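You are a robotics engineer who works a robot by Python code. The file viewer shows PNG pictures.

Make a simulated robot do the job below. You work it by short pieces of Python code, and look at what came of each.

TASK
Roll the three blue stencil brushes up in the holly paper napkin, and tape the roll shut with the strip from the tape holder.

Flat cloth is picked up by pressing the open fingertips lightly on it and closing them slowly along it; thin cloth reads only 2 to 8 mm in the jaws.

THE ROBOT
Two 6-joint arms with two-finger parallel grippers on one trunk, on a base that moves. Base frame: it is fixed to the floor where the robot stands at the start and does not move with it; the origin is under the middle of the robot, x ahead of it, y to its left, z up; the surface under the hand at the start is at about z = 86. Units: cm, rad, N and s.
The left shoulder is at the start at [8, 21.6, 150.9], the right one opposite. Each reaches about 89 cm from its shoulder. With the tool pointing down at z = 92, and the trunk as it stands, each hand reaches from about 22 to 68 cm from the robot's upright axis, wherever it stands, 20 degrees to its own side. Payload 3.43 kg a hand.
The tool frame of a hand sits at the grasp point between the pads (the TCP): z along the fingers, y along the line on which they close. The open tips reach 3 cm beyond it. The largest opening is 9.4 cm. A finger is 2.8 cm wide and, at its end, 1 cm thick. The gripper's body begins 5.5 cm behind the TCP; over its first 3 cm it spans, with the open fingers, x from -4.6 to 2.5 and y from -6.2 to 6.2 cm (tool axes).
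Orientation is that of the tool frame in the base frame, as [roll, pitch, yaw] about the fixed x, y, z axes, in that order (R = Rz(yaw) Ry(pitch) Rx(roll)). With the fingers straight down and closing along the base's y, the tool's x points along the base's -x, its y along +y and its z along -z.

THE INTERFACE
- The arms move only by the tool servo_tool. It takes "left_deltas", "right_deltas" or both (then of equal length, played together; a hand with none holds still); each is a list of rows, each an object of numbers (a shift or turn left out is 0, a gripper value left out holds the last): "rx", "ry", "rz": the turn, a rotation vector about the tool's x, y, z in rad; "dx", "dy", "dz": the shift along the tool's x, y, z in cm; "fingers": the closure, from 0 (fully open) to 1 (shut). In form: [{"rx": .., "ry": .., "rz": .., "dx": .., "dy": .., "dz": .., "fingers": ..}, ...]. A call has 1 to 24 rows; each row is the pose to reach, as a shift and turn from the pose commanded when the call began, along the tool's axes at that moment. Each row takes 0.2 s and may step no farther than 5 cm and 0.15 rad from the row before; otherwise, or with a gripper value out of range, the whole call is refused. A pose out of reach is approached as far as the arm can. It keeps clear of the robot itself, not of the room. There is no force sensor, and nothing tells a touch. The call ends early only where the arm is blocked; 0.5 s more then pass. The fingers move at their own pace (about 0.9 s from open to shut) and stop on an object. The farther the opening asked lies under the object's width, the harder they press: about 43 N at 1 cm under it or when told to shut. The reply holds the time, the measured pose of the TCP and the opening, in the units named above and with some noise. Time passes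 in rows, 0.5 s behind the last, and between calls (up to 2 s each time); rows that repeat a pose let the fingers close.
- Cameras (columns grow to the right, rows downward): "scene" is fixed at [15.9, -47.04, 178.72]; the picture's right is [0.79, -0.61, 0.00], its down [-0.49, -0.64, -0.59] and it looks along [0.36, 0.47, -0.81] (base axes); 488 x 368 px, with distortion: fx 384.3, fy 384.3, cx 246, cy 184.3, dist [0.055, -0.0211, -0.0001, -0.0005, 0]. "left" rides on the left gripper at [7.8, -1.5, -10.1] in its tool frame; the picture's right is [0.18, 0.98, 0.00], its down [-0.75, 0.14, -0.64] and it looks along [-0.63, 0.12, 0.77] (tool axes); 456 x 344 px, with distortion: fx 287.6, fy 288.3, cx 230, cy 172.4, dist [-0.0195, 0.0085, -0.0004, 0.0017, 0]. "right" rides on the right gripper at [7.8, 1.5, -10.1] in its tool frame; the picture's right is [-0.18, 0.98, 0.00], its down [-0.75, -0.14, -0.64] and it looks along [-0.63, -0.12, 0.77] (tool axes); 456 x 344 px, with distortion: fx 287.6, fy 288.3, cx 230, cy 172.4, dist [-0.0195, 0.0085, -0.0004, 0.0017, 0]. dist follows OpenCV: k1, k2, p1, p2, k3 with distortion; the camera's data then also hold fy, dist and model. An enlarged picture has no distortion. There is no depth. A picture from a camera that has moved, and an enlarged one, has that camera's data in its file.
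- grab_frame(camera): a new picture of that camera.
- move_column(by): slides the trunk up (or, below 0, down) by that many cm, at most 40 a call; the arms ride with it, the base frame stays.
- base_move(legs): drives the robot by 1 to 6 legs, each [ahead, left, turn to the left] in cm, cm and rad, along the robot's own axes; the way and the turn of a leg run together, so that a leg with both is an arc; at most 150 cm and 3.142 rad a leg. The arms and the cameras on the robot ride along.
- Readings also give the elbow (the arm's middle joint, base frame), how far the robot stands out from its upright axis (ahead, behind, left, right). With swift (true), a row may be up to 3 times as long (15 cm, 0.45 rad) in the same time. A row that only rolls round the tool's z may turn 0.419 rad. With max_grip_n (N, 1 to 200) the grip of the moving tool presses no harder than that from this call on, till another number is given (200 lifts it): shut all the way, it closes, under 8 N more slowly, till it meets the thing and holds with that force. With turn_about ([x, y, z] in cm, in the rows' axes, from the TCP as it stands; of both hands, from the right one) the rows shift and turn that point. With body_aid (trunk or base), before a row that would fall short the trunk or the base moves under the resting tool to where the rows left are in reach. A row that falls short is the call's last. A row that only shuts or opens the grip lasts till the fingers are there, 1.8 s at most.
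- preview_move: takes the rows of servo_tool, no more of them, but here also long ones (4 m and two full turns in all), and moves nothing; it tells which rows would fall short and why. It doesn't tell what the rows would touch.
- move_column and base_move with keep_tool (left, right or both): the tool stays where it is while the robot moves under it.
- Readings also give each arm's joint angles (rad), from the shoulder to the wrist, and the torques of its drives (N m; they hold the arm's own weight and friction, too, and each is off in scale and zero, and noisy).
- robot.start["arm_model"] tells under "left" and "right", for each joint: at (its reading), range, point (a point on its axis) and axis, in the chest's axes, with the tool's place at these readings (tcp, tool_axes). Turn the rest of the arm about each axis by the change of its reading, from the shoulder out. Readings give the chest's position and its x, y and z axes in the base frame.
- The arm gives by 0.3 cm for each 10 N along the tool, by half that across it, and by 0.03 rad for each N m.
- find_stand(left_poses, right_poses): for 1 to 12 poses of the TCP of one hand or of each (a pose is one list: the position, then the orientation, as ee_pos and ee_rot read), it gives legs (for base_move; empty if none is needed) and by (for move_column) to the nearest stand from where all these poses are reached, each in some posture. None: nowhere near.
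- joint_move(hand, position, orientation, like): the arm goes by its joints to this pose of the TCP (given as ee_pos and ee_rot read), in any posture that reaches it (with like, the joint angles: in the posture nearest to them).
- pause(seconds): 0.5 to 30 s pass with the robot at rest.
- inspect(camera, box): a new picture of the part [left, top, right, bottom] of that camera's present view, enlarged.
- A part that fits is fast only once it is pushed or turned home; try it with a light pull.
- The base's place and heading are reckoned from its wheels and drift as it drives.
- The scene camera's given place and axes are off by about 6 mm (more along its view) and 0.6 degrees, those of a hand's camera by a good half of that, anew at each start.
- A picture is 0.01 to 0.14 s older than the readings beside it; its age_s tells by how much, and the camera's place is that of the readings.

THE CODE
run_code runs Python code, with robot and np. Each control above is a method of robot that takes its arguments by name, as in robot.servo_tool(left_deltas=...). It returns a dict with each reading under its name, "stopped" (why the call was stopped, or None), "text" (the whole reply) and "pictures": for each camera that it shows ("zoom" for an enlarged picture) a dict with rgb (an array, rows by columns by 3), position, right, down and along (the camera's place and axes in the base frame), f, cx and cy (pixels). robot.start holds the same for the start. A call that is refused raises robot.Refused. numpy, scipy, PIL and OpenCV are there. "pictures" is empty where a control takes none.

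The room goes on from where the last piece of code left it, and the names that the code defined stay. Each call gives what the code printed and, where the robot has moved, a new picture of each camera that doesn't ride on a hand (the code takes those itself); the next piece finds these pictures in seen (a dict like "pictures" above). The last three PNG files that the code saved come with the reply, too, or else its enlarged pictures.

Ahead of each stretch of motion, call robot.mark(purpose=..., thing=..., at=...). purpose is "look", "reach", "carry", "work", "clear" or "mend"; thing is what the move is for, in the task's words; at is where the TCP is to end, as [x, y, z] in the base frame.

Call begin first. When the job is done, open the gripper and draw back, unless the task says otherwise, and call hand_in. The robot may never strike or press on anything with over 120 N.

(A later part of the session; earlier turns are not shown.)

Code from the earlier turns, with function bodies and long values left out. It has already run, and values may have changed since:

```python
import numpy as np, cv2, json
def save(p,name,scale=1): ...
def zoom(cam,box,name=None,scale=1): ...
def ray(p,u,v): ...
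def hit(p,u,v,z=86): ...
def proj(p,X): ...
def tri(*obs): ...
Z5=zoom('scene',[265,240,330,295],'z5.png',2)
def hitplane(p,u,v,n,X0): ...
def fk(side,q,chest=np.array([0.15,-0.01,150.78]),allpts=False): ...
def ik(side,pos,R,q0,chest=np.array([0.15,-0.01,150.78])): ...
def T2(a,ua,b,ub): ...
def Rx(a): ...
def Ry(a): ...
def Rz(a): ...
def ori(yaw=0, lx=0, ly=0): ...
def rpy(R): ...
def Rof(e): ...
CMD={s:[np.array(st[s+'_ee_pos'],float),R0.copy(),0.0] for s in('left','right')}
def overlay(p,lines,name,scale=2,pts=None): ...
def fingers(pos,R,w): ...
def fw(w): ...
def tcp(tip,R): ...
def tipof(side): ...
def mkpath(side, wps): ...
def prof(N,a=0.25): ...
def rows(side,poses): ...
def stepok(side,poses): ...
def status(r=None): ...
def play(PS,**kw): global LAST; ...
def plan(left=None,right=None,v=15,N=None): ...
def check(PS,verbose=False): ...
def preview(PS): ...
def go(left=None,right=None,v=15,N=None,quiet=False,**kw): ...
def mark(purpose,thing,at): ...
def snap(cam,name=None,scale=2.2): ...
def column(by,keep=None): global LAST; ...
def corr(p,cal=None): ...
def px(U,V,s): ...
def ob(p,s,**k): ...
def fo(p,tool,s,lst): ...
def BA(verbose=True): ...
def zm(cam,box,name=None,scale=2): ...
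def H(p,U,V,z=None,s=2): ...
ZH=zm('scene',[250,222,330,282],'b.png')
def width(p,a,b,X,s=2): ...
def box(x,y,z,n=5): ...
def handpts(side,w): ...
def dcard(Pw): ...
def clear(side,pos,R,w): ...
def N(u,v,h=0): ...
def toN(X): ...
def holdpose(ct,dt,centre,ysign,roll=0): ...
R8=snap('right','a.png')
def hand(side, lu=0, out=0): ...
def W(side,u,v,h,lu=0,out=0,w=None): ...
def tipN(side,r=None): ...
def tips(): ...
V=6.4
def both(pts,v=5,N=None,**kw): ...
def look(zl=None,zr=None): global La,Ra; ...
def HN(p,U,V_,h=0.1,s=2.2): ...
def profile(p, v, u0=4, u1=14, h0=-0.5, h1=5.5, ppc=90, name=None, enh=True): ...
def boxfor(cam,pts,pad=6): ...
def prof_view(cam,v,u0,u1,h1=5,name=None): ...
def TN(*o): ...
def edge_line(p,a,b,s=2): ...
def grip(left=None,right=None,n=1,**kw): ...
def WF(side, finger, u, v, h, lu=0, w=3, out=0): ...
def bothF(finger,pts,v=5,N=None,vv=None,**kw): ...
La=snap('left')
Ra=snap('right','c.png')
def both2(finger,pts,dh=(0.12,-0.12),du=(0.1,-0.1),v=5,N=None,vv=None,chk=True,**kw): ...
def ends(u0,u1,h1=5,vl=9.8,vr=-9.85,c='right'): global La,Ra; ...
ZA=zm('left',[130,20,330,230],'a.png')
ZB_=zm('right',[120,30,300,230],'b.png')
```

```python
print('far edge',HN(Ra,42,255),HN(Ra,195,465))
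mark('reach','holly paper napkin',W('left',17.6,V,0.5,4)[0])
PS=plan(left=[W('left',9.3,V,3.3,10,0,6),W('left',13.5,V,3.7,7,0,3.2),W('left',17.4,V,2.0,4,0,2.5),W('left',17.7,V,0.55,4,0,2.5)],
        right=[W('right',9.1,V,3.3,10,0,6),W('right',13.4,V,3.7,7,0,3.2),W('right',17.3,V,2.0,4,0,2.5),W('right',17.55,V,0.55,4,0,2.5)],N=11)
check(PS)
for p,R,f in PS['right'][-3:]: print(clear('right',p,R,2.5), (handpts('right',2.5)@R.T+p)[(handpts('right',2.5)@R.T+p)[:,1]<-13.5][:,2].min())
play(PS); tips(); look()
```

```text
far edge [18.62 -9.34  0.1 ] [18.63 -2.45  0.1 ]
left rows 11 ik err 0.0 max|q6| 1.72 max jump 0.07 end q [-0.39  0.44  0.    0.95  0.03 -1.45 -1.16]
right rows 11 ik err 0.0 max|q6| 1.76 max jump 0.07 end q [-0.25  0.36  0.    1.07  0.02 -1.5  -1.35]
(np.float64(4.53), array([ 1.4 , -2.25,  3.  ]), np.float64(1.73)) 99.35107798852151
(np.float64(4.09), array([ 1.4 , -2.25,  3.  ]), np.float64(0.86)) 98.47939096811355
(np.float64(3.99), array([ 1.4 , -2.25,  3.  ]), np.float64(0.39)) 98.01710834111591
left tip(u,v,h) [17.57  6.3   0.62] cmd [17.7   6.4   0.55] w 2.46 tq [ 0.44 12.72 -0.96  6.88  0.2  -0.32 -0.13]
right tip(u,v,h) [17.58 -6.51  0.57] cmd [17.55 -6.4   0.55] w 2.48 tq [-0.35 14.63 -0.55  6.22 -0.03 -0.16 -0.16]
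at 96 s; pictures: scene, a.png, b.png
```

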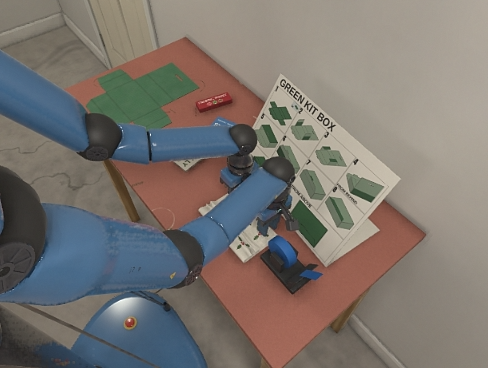

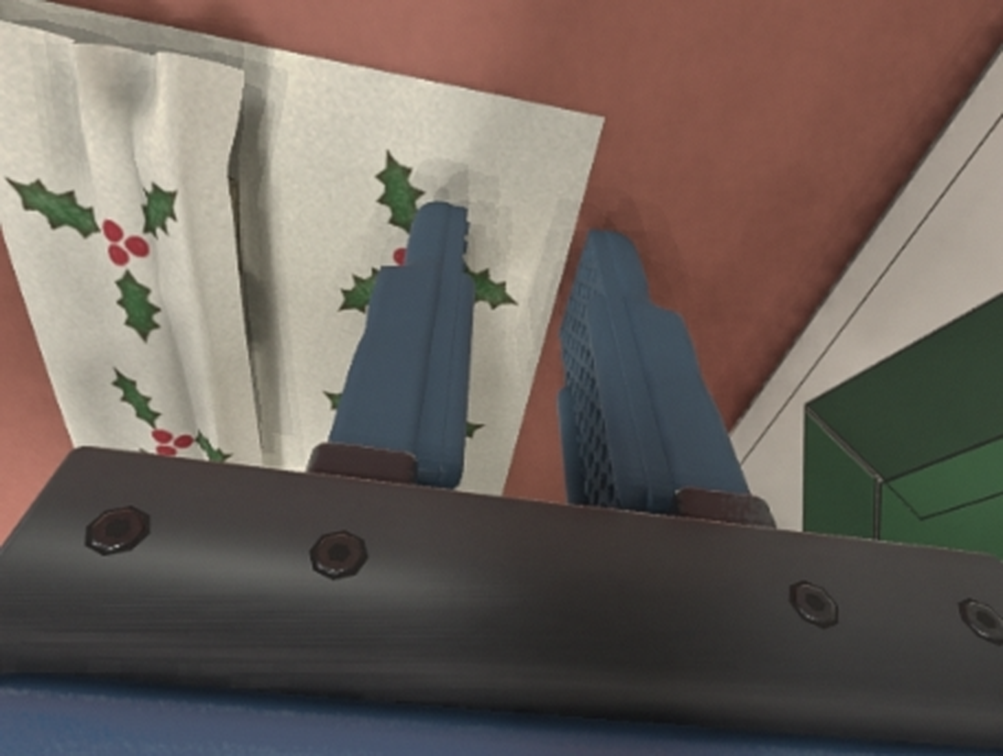

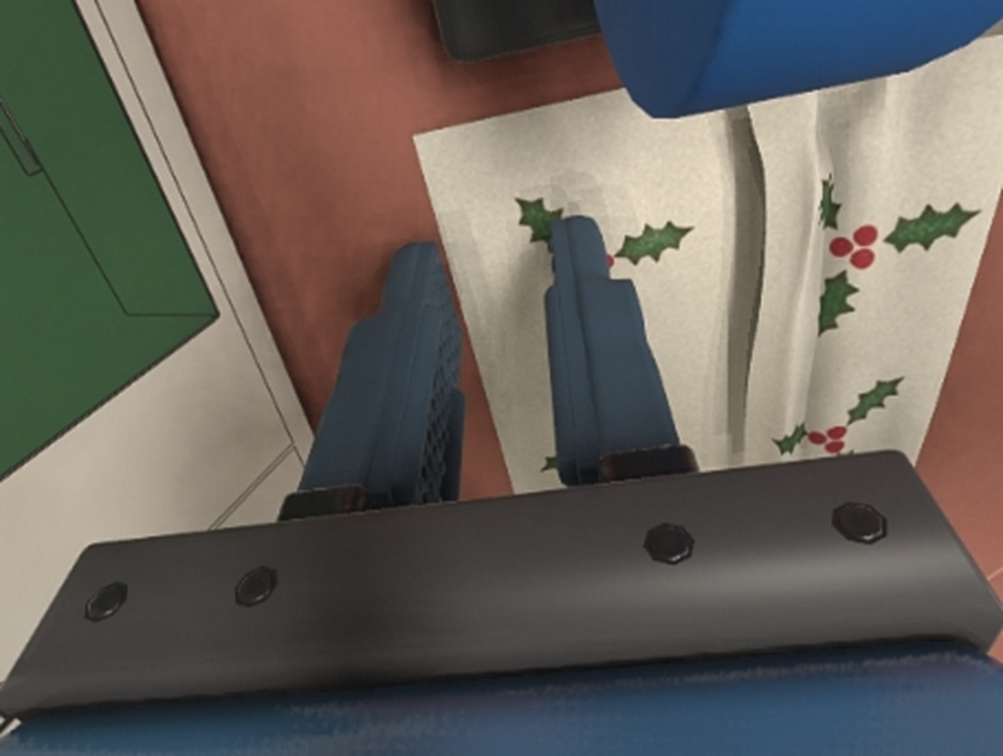

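```python
print('berry L',TN((ZA,477,392,2),(La,124,244,2.2)),'berry R',TN((ZB_,490,387,2),(Ra,857,247,2.2)))
print('mid berry L',TN((ZA,420,655,2),(La,172,440,2.2)),'R',TN((ZB_,562,657,2),(Ra,829,439,2.2)))
print('corner L',TN((ZA,718,170,2),(La,244,70,2.2)))
print('leaf tip L',TN((ZA,594,331,2),(La,177,184,2.2)),'rear leaf tip L',TN((ZA,350,299,2),(La,7,178,2.2)),'R',TN((ZB_,645,331,2),(Ra,980,211,2.2)))
def plane2(p,a,b,s):
    n,o=edge_line(p,a,b,s); return n,o
def meet(pl,p,U,V_,s): return toN(hitplane(corr(p),*px(U,V_,s),pl[0],pl[1]))
print('edge L',[meet(plane2(ZA,(660,300),(560,620),2),La,*q,2.2) for q in[(230,180),(243,300),(260,420)]])
print('edge R',[meet(plane2(ZB_,(305,290),(400,550),2),Ra,*q,2.2) for q in[(764,200),(755,310),(746,400)]])
print('far edge',HN(La,604,118),HN(La,540,380),HN(Ra,413,136),HN(Ra,490,420))
Zx=zm('left',[60,20,170,210],'a.png')
```

```text
berry L (array([9.33, 5.77, 1.55]), [0.03, 0.03]) berry R (array([ 9.51, -5.95,  1.41]), [0.02, 0.02])
mid berry L (array([ 9.4 , -0.32,  1.43]), [0.05, 0.05]) R (array([9.42, 0.13, 1.62]), [0.05, 0.05])
corner L (array([11.77,  9.45,  0.47]), [0.03, 0.03])
leaf tip L (array([10.72,  7.34,  1.63]), [0.06, 0.06]) rear leaf tip L (array([7.28, 6.86, 1.7 ]), [0.01, 0.01]) R (array([ 7.1 , -6.41,  1.68]), [0.03, 0.03])
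edge L [array([11.54,  7.42,  1.02]), array([11.62,  4.53,  1.11]), array([11.76,  0.63,  1.06])]
edge R [array([11.66, -7.55,  1.3 ]), array([11.67, -4.67,  1.26]), array([11.69, -1.6 ,  1.13])]
far edge [18.86  9.87  0.1 ] [19.04  3.01  0.1 ] [ 18.68 -10.04   0.1 ] [18.78 -1.7   0.1 ]
at 96 s; pictures: a.png
```

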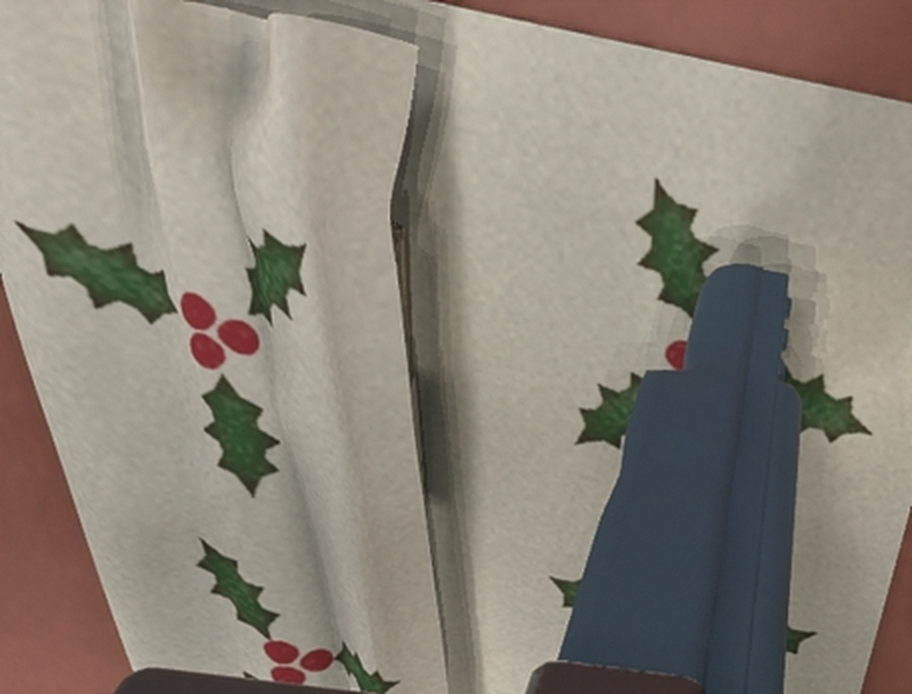

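```python
mark('work','holly paper napkin',W('left',17.75,V,0,4)[0])
go(left=[W('left',17.75,V,0.0,4)],right=[W('right',17.72,V,-0.04,4)],N=3,quiet=True); tips()
play({'left':[W('left',17.75,V,0.0,4,0,w) for w in(2.0,1.5)],'right':[W('right',17.72,V,-0.04,4,0,w) for w in(2.0,1.5)]},max_grip_n=20)
tips(); ZA=zm('left',[170,30,310,150],'a.png');ZB_=zm('right',[160,30,300,150],'b.png')
```

```text
left tip(u,v,h) [17.7   6.36  0.07] cmd [17.75  6.4   0.  ] w 2.49 tq [ 0.17 11.59 -0.8   6.78  0.3  -0.22 -0.06]
right tip(u,v,h) [17.75 -6.4   0.17] cmd [17.72 -6.4  -0.04] w 2.47 tq [ 0.39 15.41 -0.05  5.49 -0.08  0.14 -0.09]
left tip(u,v,h) [17.64  6.41 -0.03] cmd [17.75  6.4   0.  ] w 1.49 tq [ 0.35 12.42 -1.39  6.66  0.17 -0.23 -0.05]
right tip(u,v,h) [17.78 -6.41  0.14] cmd [17.72 -6.4  -0.04] w 1.58 tq [-0.18 15.37  0.18  5.9   0.01 -0.18 -0.22]
at 103 s; pictures: scene, a.png, b.png
```

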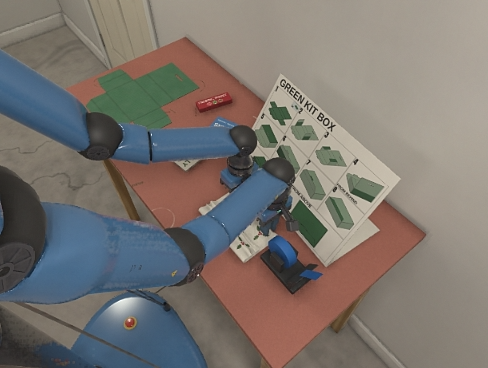

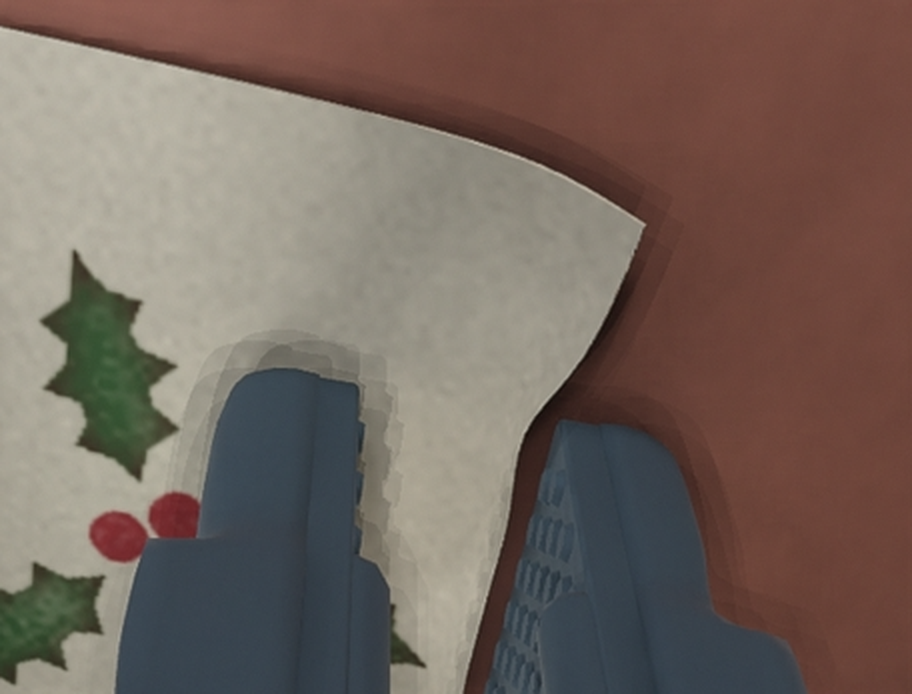

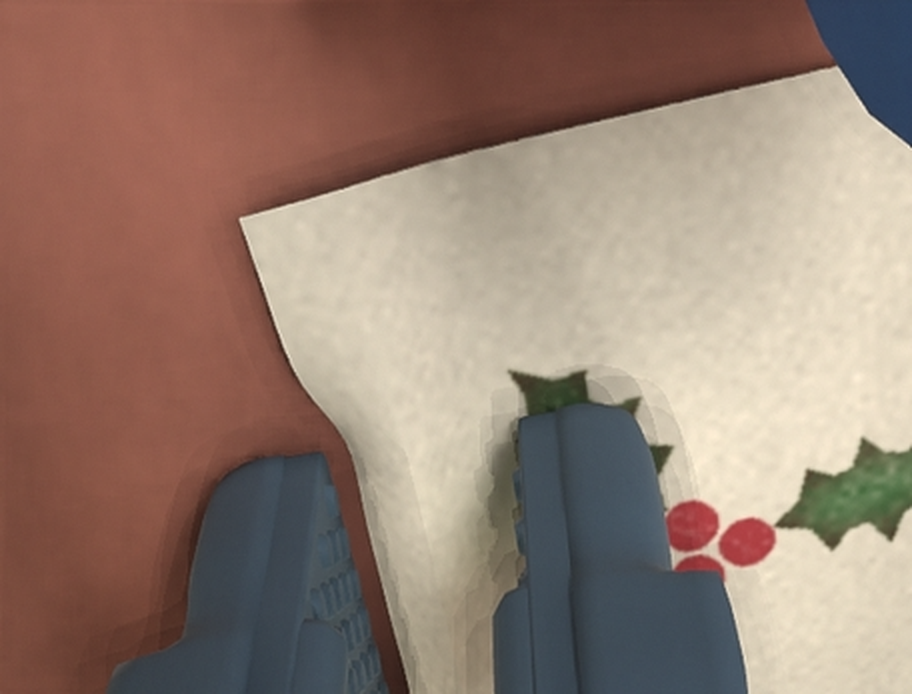

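```python
play({'left':[W('left',17.75,V,-0.15,4,0,w) for w in(1.5,1.0,0.5,0,0)],'right':[W('right',17.72,V,-0.06,4,0,w) for w in(1.5,1.0,0.5,0,0)]},max_grip_n=20)
tips(); ZA=zm('left',[170,30,310,150],'a.png');ZB_=zm('right',[160,30,300,150],'b.png'); La=snap('left','c.png')
```

```text
left tip(u,v,h) [17.62  6.38  0.06] cmd [17.75  6.4  -0.15] w 0.17 tq [ 0.62 11.03 -0.86  5.76  0.29 -0.2  -0.03]
right tip(u,v,h) [17.77 -6.43  0.14] cmd [17.72 -6.4  -0.06] w 0.24 tq [-0.61 14.36 -0.02  5.1  -0.02 -0.16 -0.15]
at 108 s; pictures: scene, a.png, b.png, c.png
```

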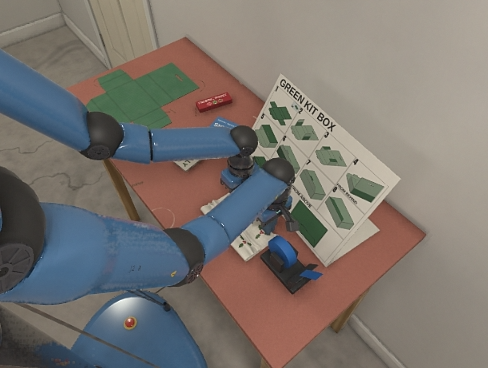

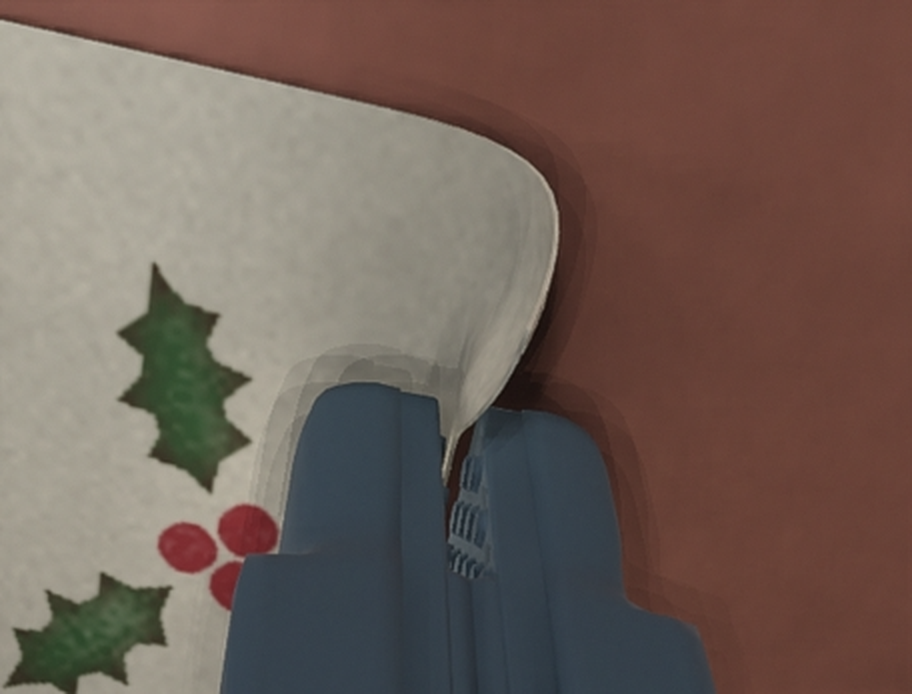

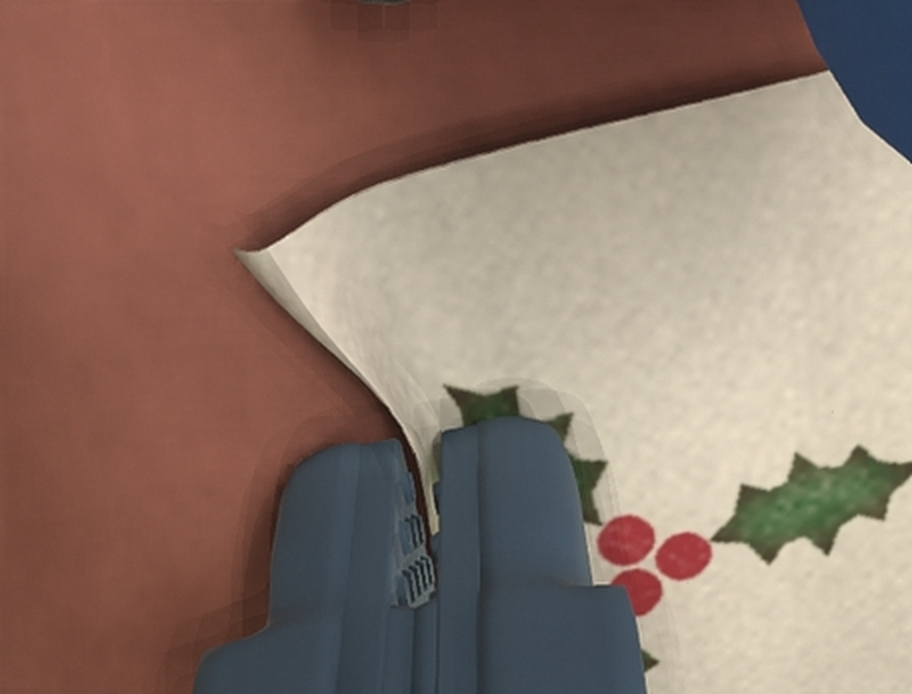

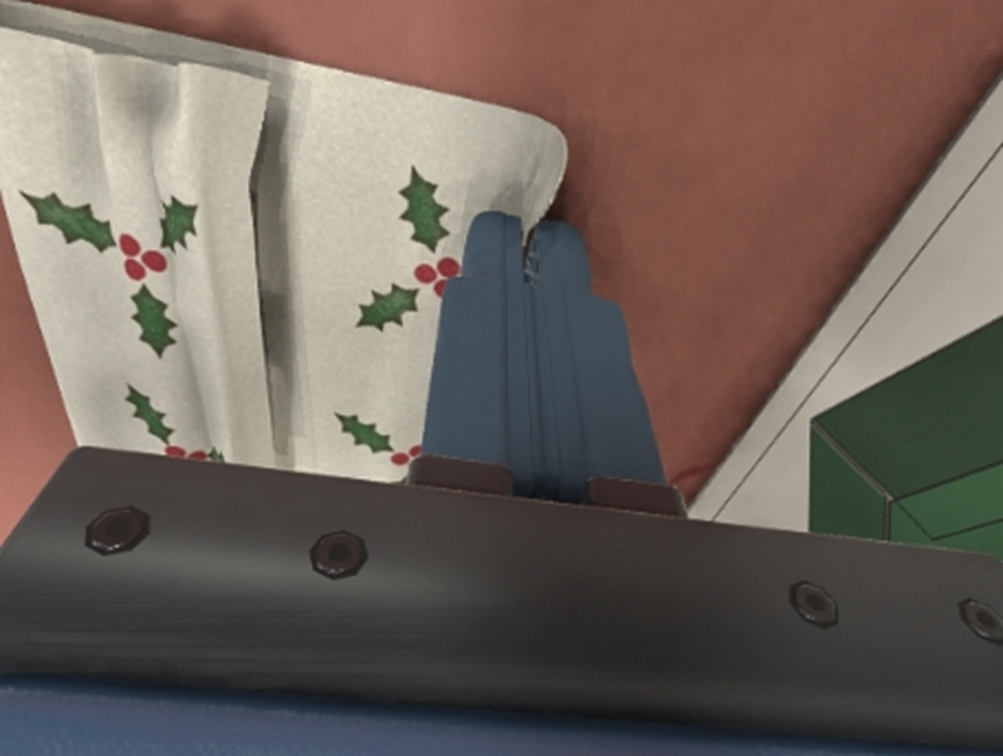

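```python
pts=[(17.5,V,1.2,2),(16.6,V,3.0,-3),(14.6,V,5.0,-12),(12.0,V,5.7,-22),(9.6,V,5.2,-34),(8.3,V,4.2,-42)]
PS=plan(left=[W('left',*p) for p in pts],right=[W('right',*p) for p in pts],N=18)
check(PS)
r=robot.preview_move(**{s+'_deltas':rows(s,v[:24]) for s,v in PS.items()}); print(r['text'])
if 'every row is in reach' in r['text']:
    mark('work','holly paper napkin',PS['left'][-1][0])
    play(PS); tips(); ends(4,15,6,9.8,-10.0); ZS=zm('scene',[215,225,275,275],'c.png')
```

```text
left rows 18 ik err 0.0 max|q6| 1.49 max jump 0.12 end q [-0.8  -0.22  0.    1.69 -0.61 -1.01 -0.54]
right rows 18 ik err 0.0 max|q6| 1.52 max jump 0.11 end q [-0.52 -0.35  0.    1.79 -0.45 -0.83 -0.88]
every row is in reach
left tip(u,v,h) [8.22 6.46 4.2 ] cmd [8.3 6.4 4.2] w 0.17 tq [ 0.92  5.17 -1.35  8.33 -0.68  0.13 -0.11]
right tip(u,v,h) [ 8.3  -6.46  4.27] cmd [ 8.3 -6.4  4.2] w 0.24 tq [-0.77  3.22  0.42  6.69 -0.7   0.62 -0.13]
at 113 s; pictures: scene, a.png, b.png, c.png
```

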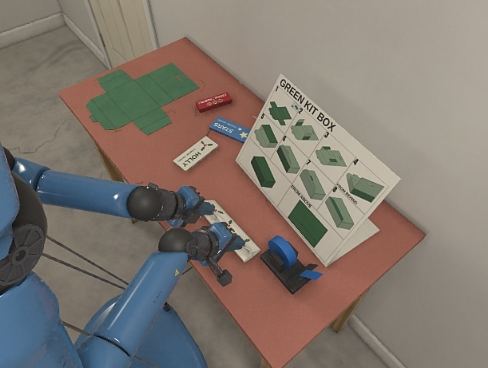

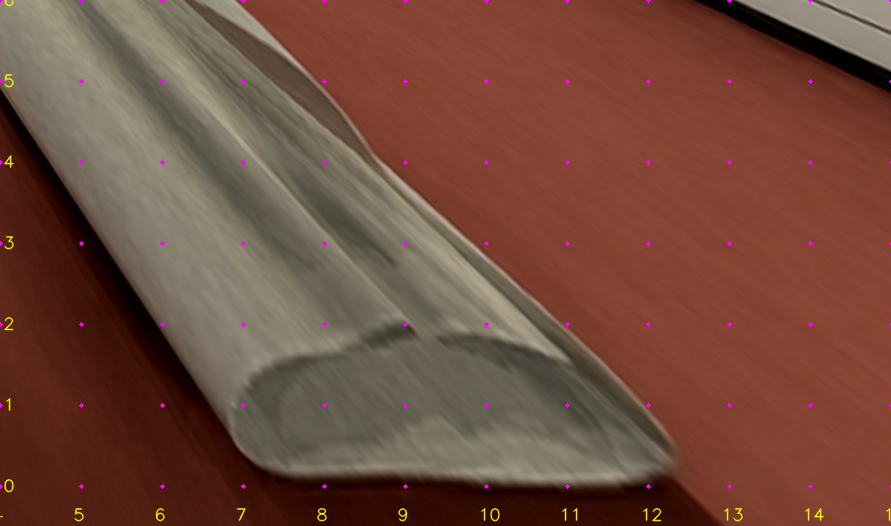

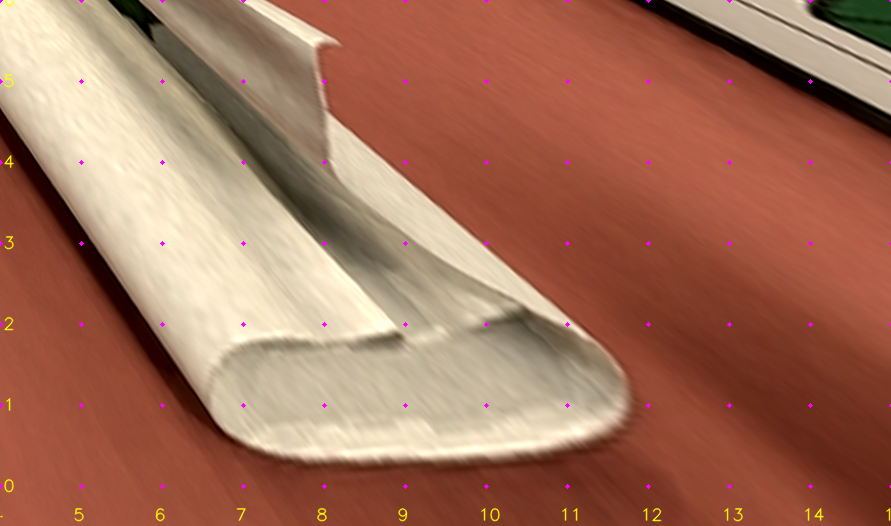

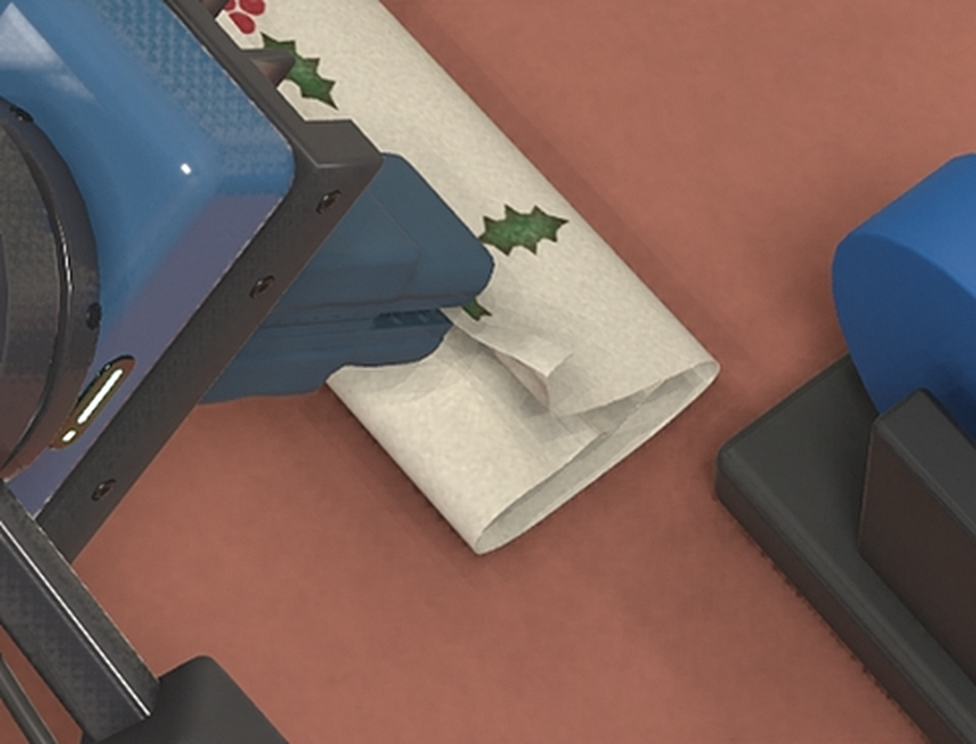

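```python
mark('work','holly paper napkin',W('left',6.7,V,2.8,-52)[0])
PS=plan(left=[W('left',7.5,V,3.35,-48),W('left',6.65,V,2.8,-52)],right=[W('right',7.5,V,3.3,-48),W('right',6.6,V,2.7,-52)],N=6)
check(PS); play(PS); tips(); ends(3,14,5,9.8,-10.0); ZS=zm('scene',[215,225,275,275],'c.png')
```

```text
left rows 6 ik err 0.0 max|q6| 1.0 max jump 0.08 end q [-0.93 -0.26  0.    1.58 -0.92 -0.94 -0.19]
right rows 6 ik err 0.0 max|q6| 0.8 max jump 0.11 end q [-0.64 -0.41  0.    1.68 -0.85 -0.65 -0.43]
left tip(u,v,h) [6.62 6.42 2.81] cmd [6.65 6.4  2.8 ] w 0.17 tq [ 0.37  3.4  -1.04  8.01 -0.9  -0.06 -0.1 ]
right tip(u,v,h) [ 6.58 -6.39  2.74] cmd [ 6.6 -6.4  2.7] w 0.24 tq [ 0.21  1.36 -0.59  6.52 -0.62  0.21 -0.29]
at 115 s; pictures: scene, a.png, b.png, c.png
```

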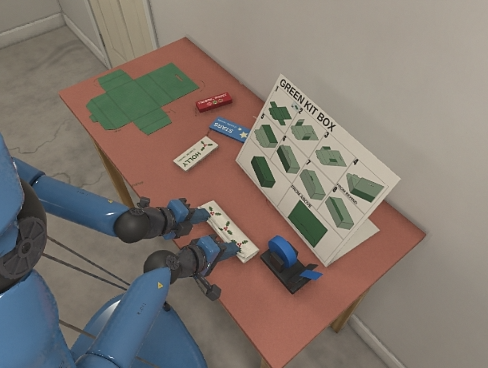

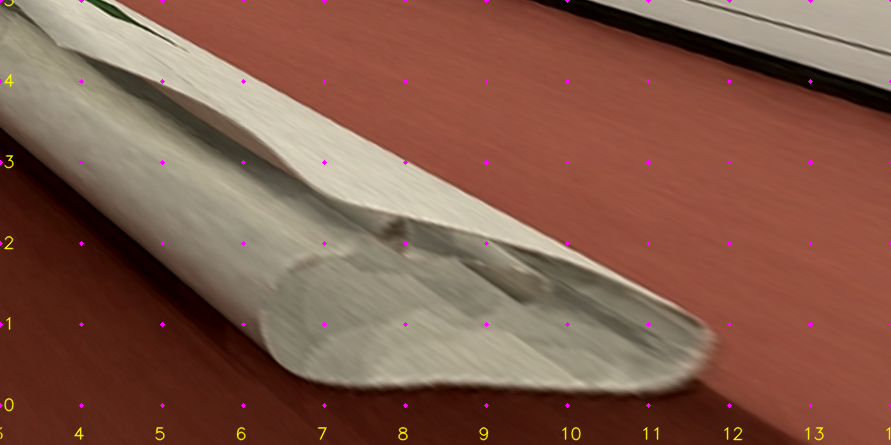

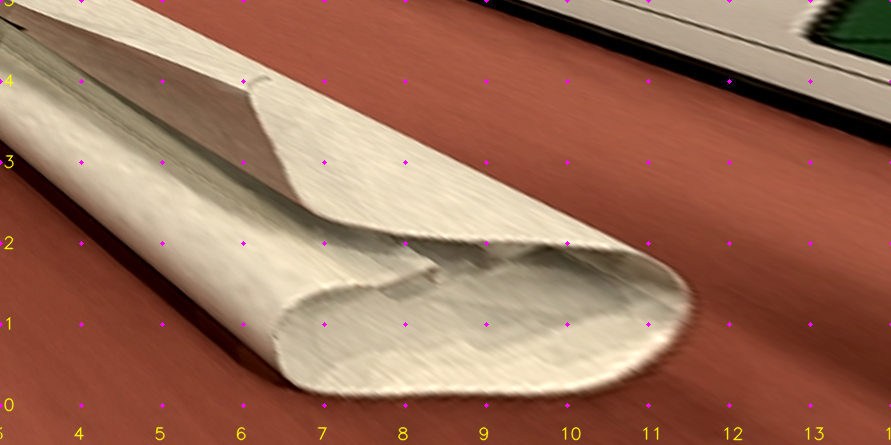

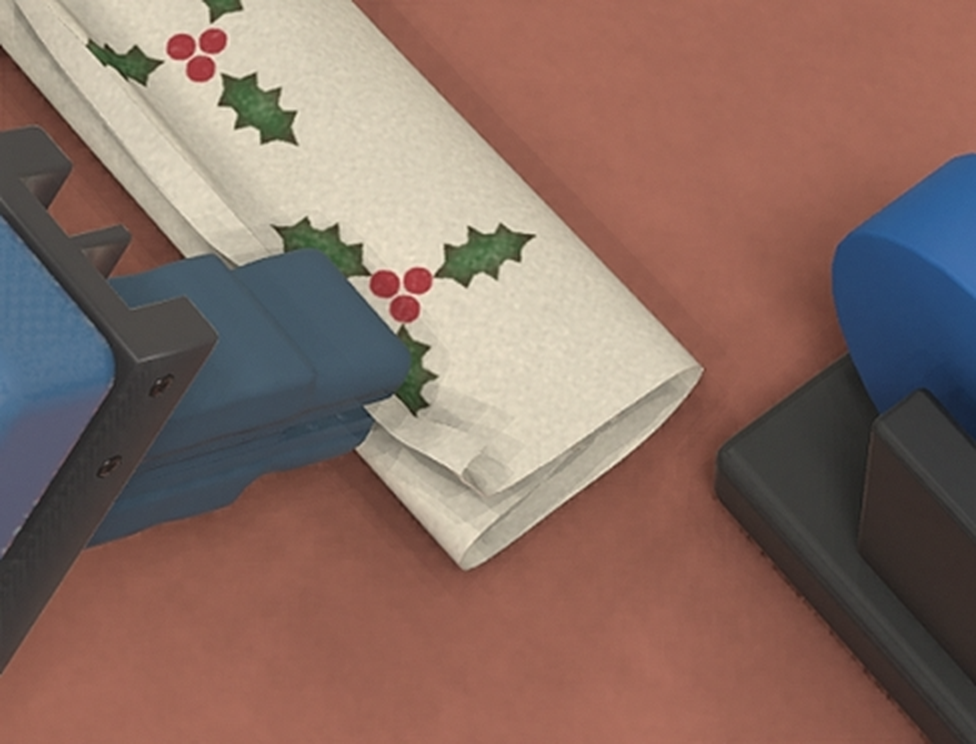

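```python
mark('reach','napkin roll',W('left',8.15,0.6,2.1)[0])
pts=[W('left',5.7,V,3.5,-52,0,1.6),W('left',4.6,V,4.7,-48,0,1.6),W('left',5.6,V-0.8,6.3,-28,0,1.2),W('left',8.0,2.6,5.2,-4,3,0.7),W('left',8.2,0.6,3.4,0,2,0.7),W('left',8.2,0.6,2.5,0,0,0.7)]
sv=CMD['left'][2]; CMD['left'][2]=fw(1.6); PS=plan(left=pts,N=14); CMD['left'][2]=sv
check(PS)
from scipy.spatial import cKDTree
def hh(a,b):
    A=handpts('left',9.4*(1-a[2]))@a[1].T+a[0];B=handpts('right',9.4*(1-b[2]))@b[1].T+b[0]
    return round(cKDTree(A).query(B)[0].min(),1)
print([hh(a,CMD['right']) for a in PS['left']])
r=robot.preview_move(left_deltas=rows('left',PS['left'])); print(r['text'])
```

```text
left rows 14 ik err 0.0 max|q6| 1.59 max jump 0.14 end q [-0.62  0.2   0.    1.36  0.   -1.56 -0.93]
[np.float64(3.7), np.float64(3.7), np.float64(3.6), np.float64(3.4), np.float64(3.2), np.float64(3.2), np.float64(3.5), np.float64(4.1), np.float64(4.1), np.float64(3.9), np.float64(3.7), np.float64(3.1), np.float64(2.3), np.float64(2.0)]
every row is in reach
at 115 s; pictures: scene
```

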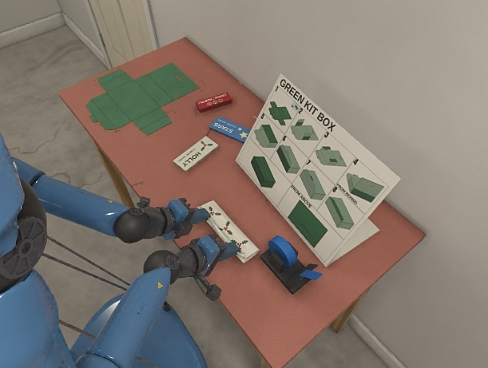

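```python
grip(left=1.6,max_grip_n=200)
pts=[W('left',5.6,V,3.6,-52,0,1.6),W('left',4.3,V,4.7,-48,0,1.6),W('left',5.4,V-0.8,6.4,-28,0,1.2),W('left',8.0,2.6,5.2,-4,3,0.7),W('left',8.25,0.7,3.4,1,1,0.7),W('left',8.25,0.6,2.5,1,0,0.7),W('left',8.25,0.6,2.05,1,0,0.7)]
go(left=pts,N=16,quiet=True); tips(); La=snap('left','a.png'); prof_view('right',-10.0,3,14,5,'b.png'); ZS=zm('scene',[195,200,275,275],'c.png')
```

```text
left tip(u,v,h) [8.22 0.68 1.98] cmd [8.25 0.6  2.05] w 0.6 tq [ 0.87  9.57 -1.    7.1   0.09 -0.29 -0.06]
right tip(u,v,h) [ 6.56 -6.41  2.77] cmd [ 6.6 -6.4  2.7] w 0.24 tq [-0.2   2.36 -0.41  6.49 -0.58  0.34 -0.14]
at 121 s; pictures: scene, a.png, b.png, c.png
```

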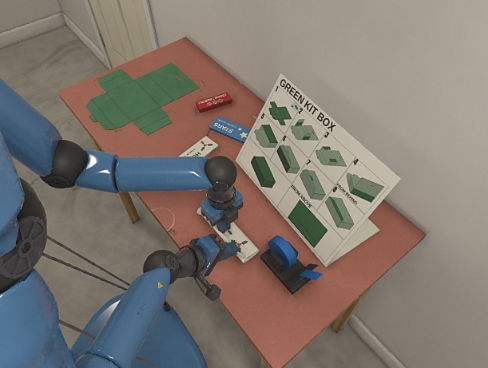

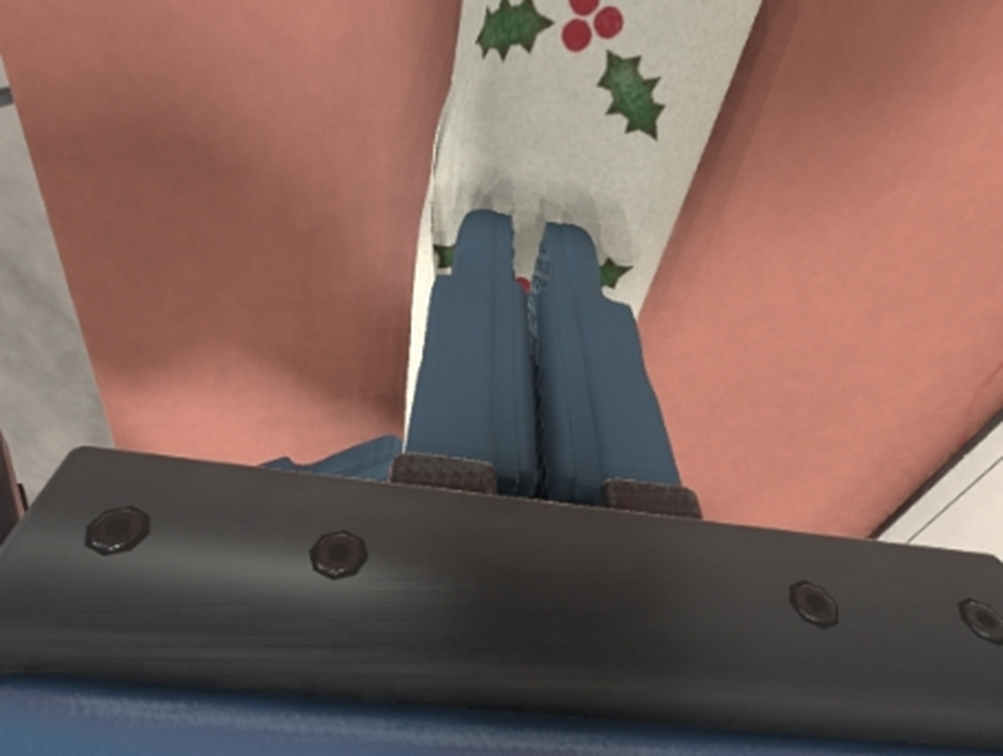

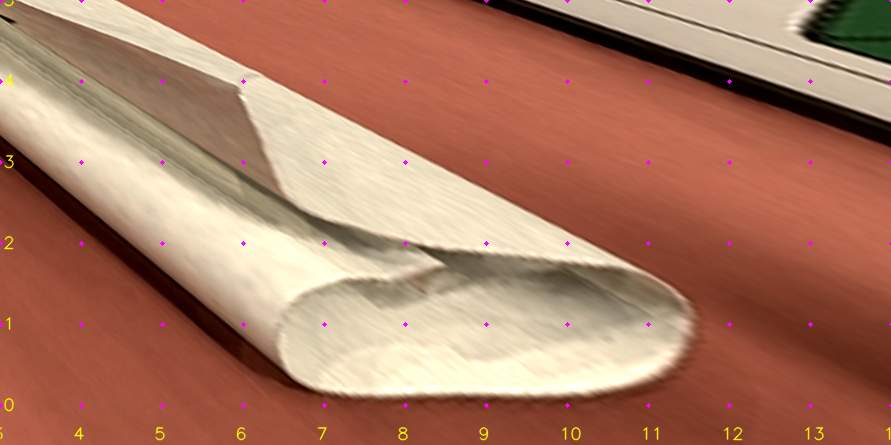

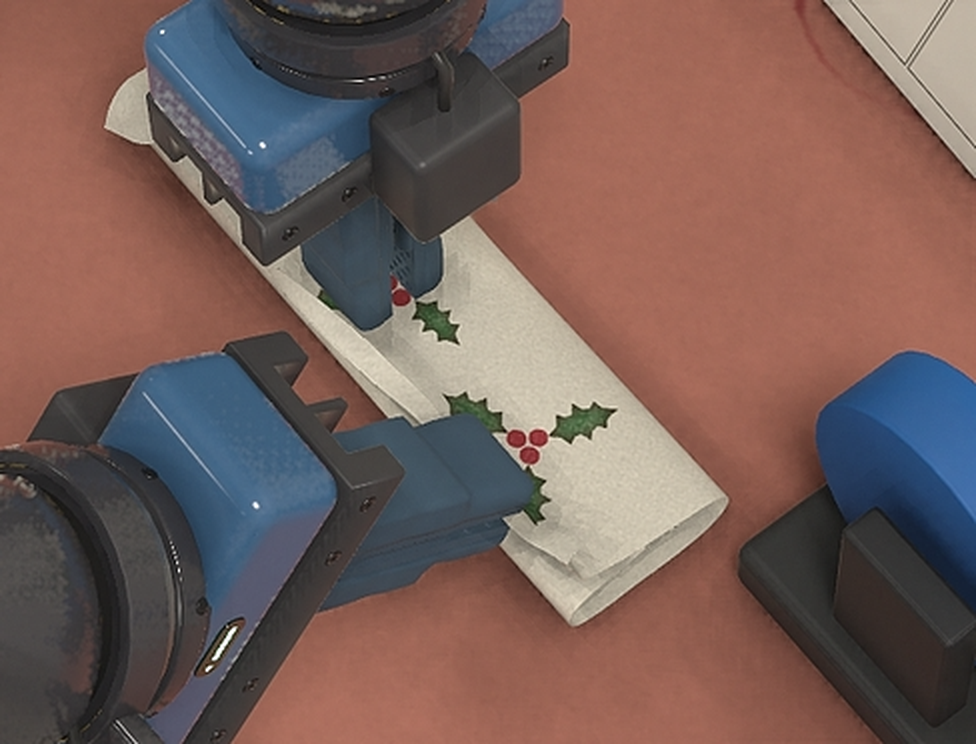

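```python
mark('work','napkin roll',W('left',8.3,0.6,1.7)[0])
go(left=[W('left',8.3,0.6,1.7,1,0,0.7)],N=3,quiet=True); tips()
```

```text
left tip(u,v,h) [8.33 0.57 1.83] cmd [8.3 0.6 1.7] w 0.6 tq [ 0.61  8.31 -0.81  6.56 -0.05 -0.23 -0.05]
right tip(u,v,h) [ 6.54 -6.4   2.78] cmd [ 6.6 -6.4  2.7] w 0.24 tq [-0.91  1.87 -0.3   6.88 -0.56  0.22 -0.16]
at 122 s; pictures: scene
```

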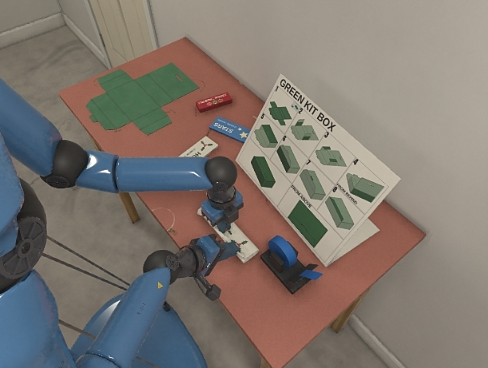

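```python
ZT_=zm('scene',[270,250,330,296],'a.png')
print('cheek top',TN((ZH,300,363,2),(R8,177,330,2.2)), TN((ZH,385,528,2),(R8,105,215,2.2)))
hy=np.radians(1.3); hn=np.array([np.cos(hy),np.sin(hy),0])
def HP(p,U,V_,x0,s=2): return hitplane(corr(p),*px(U,V_,s),hn,[x0,-27,86])
print('base corners',H(Z5,420,734),H(ZH,126,450),'top',H(Z5,425,700,87),H(Z5,585,365,87))
for x0 in(49.3,49.5,49.7):
    print(x0,'stuck',HP(Z5,508,482,x0-1.2),HP(Z5,608,400,x0+1.2),'free',HP(Z5,730,544,x0-1.2),HP(Z5,836,457,x0+1.2),'ledge',HP(Z5,470,580,x0-3.5),HP(Z5,770,334,x0+3.5))
def tapeori(al,cam):
    # tool points to +y and down by al; camera on the +x (cam=1) or -x side
    z=np.array([0,np.cos(np.radians(al)),-np.sin(np.radians(al))]); x=np.array([cam,0,0.]); R=np.stack([x,np.cross(z,x),z],1); return Rz(1.3)@R
for cam in(1,-1):
  for al in(20,30,40):
    R=tapeori(al,cam); best=[]
    for q0 in([0.4,0.3,0,1.2,1.2,-1.5,-1.5],[0.4,0.3,0,1.2,1.2,-1.5,1.5],[0.4,0.3,0,1.2,-1.9,1.5,1.5],[0.4,0.3,0,1.2,-1.9,1.5,-1.5]):
        q,e=ik('right',tcp([49.5,-30.5,93],R),R,q0); best.append((np.round(q,2).tolist(),round(e,1)))
    print(cam,al,best)
```

```text
cheek top (array([ 12.62, -14.38,   6.42]), [0.15, 0.15]) (array([ 11.61, -18.35,   6.76]), [0.08, 0.08])
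base corners [ 45.91 -27.42  86.03] [ 45.61 -15.28  86.03] top [ 46.09 -27.21  87.  ] [ 52.7  -24.23  87.  ]
49.3 stuck [ 48.08 -26.31  92.24] [ 50.48 -26.25  92.23] free [ 48.18 -30.56  97.71] [ 50.58 -30.52  97.68] ledge [ 45.81 -27.6   93.87] [ 52.81 -27.48  94.01]
49.5 stuck [ 48.28 -26.18  91.71] [ 50.68 -26.13  91.74] free [ 48.38 -30.46  97.21] [ 50.78 -30.43  97.21] ledge [ 46.01 -27.47  93.31] [ 53.01 -27.38  93.56]
49.7 stuck [ 48.48 -26.06  91.17] [ 50.88 -26.01  91.24] free [ 48.58 -30.36  96.71] [ 50.98 -30.34  96.75] ledge [ 46.21 -27.34  92.75] [ 53.21 -27.27  93.1 ]
1 20 [([0.59, 0.3, 0.0, 1.18, 0.97, -1.89, -3.0], np.float64(13.8)), ([0.64, 0.71, 0.0, 0.22, 0.86, -1.74, 2.28], np.float64(2.6)), ([0.64, 0.71, 0.0, 0.22, -2.28, 1.74, -0.86], np.float64(2.6)), ([0.64, 0.71, 0.0, 0.22, -2.28, 1.74, -0.86], np.float64(2.6))]
1 30 [([0.54, 0.29, 0.0, 1.25, 0.84, -1.88, -3.0], np.float64(12.8)), ([0.61, 0.74, 0.0, 0.22, 0.78, -1.69, 2.3], np.float64(0.3)), ([0.61, 0.74, 0.0, 0.22, -2.36, 1.69, -0.85], np.float64(0.3)), ([0.61, 0.74, 0.0, 0.22, -2.36, 1.69, -0.85], np.float64(0.3))]
1 40 [([0.48, 0.28, 0.0, 1.33, 0.7, -1.86, -3.0], np.float64(11.8)), ([0.57, 0.49, 0.0, 0.8, 0.71, -1.81, 2.53], np.float64(0.0)), ([0.57, 0.49, 0.0, 0.8, -2.43, 1.81, -0.61], np.float64(0.0)), ([0.57, 0.49, 0.0, 0.8, -2.43, 1.81, -0.61], np.float64(0.0))]
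-1 20 [([0.64, 0.71, 0.0, 0.22, 0.86, -1.74, -0.86], np.float64(2.6)), ([0.64, 0.71, 0.0, 0.22, 0.86, -1.74, -0.86], np.float64(2.6)), ([0.64, 0.71, 0.0, 0.22, -2.28, 1.74, 2.28], np.float64(2.6)), ([0.59, 0.3, 0.0, 1.18, -2.17, 1.89, -3.0], np.float64(13.8))]
-1 30 [([0.61, 0.74, 0.0, 0.22, 0.78, -1.69, -0.85], np.float64(0.3)), ([0.61, 0.74, 0.0, 0.22, 0.78, -1.69, -0.85], np.float64(0.3)), ([0.61, 0.74, 0.0, 0.22, -2.36, 1.69, 2.3], np.float64(0.3)), ([0.54, 0.29, 0.0, 1.25, -2.3, 1.88, -3.0], np.float64(12.8))]
-1 40 [([0.57, 0.49, 0.0, 0.8, 0.71, -1.81, -0.61], np.float64(0.0)), ([0.57, 0.49, 0.0, 0.8, 0.71, -1.81, -0.61], np.float64(0.0)), ([0.57, 0.49, 0.0, 0.8, -2.43, 1.81, 2.53], np.float64(0.0)), ([0.48, 0.28, 0.0, 1.33, -2.44, 1.86, -3.0], np.float64(11.8))]
at 122 s; pictures: a.png
```

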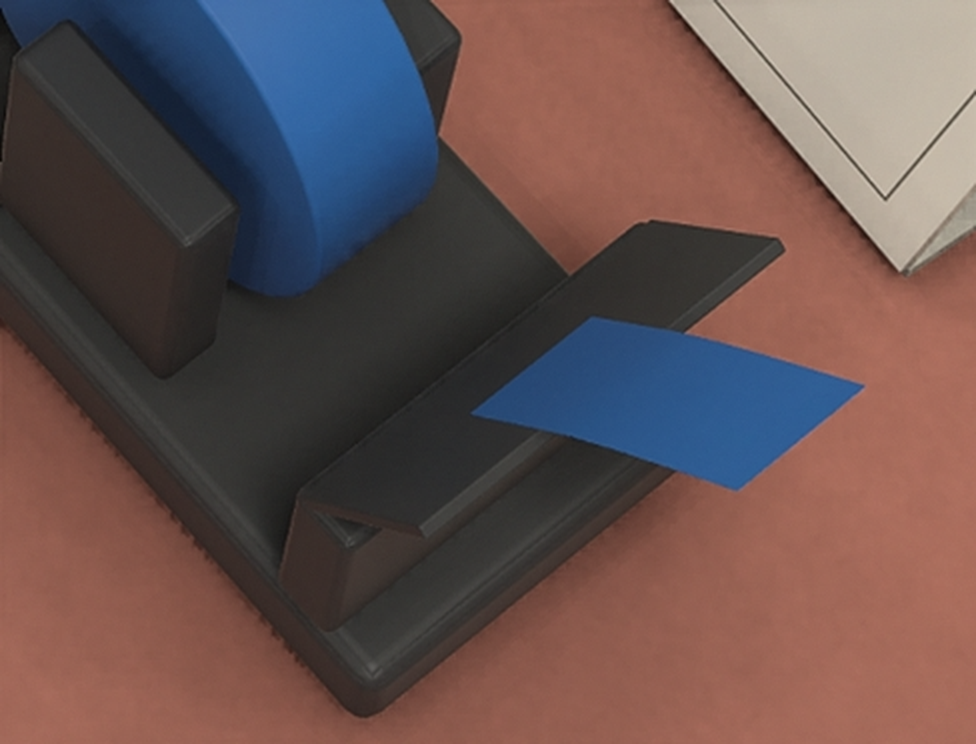

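```python
Rt=tapeori(48,-1); TF=np.array([49.58,-30.45,97.2]); ta=Rt[:,2]
grip(right=1.6,max_grip_n=200)
pre=TF-2.5*ta
PS=plan(right=[W('right',5.5,V,3.55,-52,0,1.6),W('right',4.0,V+0.3,4.9,-50,0,1.6),(np.array([37,-20,98.]),ori(60,-32,-18),fw(2.0)),(np.array([44,-33,103.]),ori(20,-10,-36),fw(2.4)),(tcp(pre,Rt),Rt,fw(2.4))],v=16)
check(PS); print([hh(CMD['left'],b) for b in PS['right']][:8])
for p,R,f in PS['right'][6:]:
    Pw=handpts('right',2.4)@R.T+p; print(p,round(np.linalg.norm(Pw-TF,axis=1).min(),1),round(np.linalg.norm(Pw-[49.5,-18,92],axis=1).min(),1),end=' | ')
r=robot.preview_move(right_deltas=rows('right',PS['right'][:24])); print(r['text'])
if 'every row is in reach' in r['text']:
    mark('reach','tape strip',PS['right'][-1][0]); status(play(PS))
    Ra=snap('right','a.png'); La=snap('left','b.png'); ZS=zm('scene',[195,200,275,275],'c.png')
```

```text
right rows 27 ik err 0.15 max|q6| 2.01 max jump 0.25 end q [ 0.56  0.4   0.    1.22  0.66 -1.98 -0.42]
[np.float64(2.1), np.float64(2.4), np.float64(3.3), np.float64(3.4), np.float64(3.6), np.float64(4.4), np.float64(5.5), np.float64(7.0)]
[ 36.48 -14.48  95.92] 17.6 10.1 | [ 36.6  -16.05  96.53] 16.2 10.0 | [ 36.74 -17.65  97.09] 14.9 10.0 | [ 36.9  -19.19  97.66] 13.7 10.1 | [ 37.09 -20.62  98.28] 12.7 10.3 | [ 37.45 -22.18  98.97] 11.7 10.7 | [ 37.96 -23.86  99.69] 10.6 11.3 | [ 38.62 -25.58 100.4 ] 9.5 12.1 | [ 39.4  -27.29 101.09] 8.0 13.0 | [ 40.26 -28.91 101.72] 6.8 14.0 | [ 41.19 -30.36 102.25] 5.9 14.8 | [ 42.16 -31.58 102.67] 5.3 15.3 | [ 43.15 -32.5  102.92] 4.9 15.7 | [ 44.13 -33.05 103.  ] 4.5 15.9 | [ 45.2  -33.43 102.88] 4.1 15.8 | [ 46.33 -33.73 102.6 ] 3.6 15.7 | [ 47.36 -33.93 102.26] 3.2 15.5 | [ 48.22 -34.05 101.93] 3.0 15.4 | [ 48.91 -34.11 101.64] 3.0 15.3 | [ 49.39 -34.13 101.42] 2.8 15.2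 | [ 49.66 -34.13 101.29] 2.8 15.1 | every row is in reach
left tcp [42.8  -3.16 90.86] err [ 0.02 -0.02  0.13] rot err [ 0.06 -0.22  0.07] w 0.6 q [-0.61  0.21  0.    1.33  0.01 -1.55 -0.93]
right tcp [ 49.7  -34.13 101.32] err [ 0.04 -0.    0.03] rot err [-0.08 -0.12  0.22] w 2.28 q [ 0.56  0.41  0.    1.21  0.65 -1.99 -0.43]
t 128.4 stopped None chest [0.15, -0.09, 150.68]
at 128 s; pictures: scene, a.png, b.png, c.png
```

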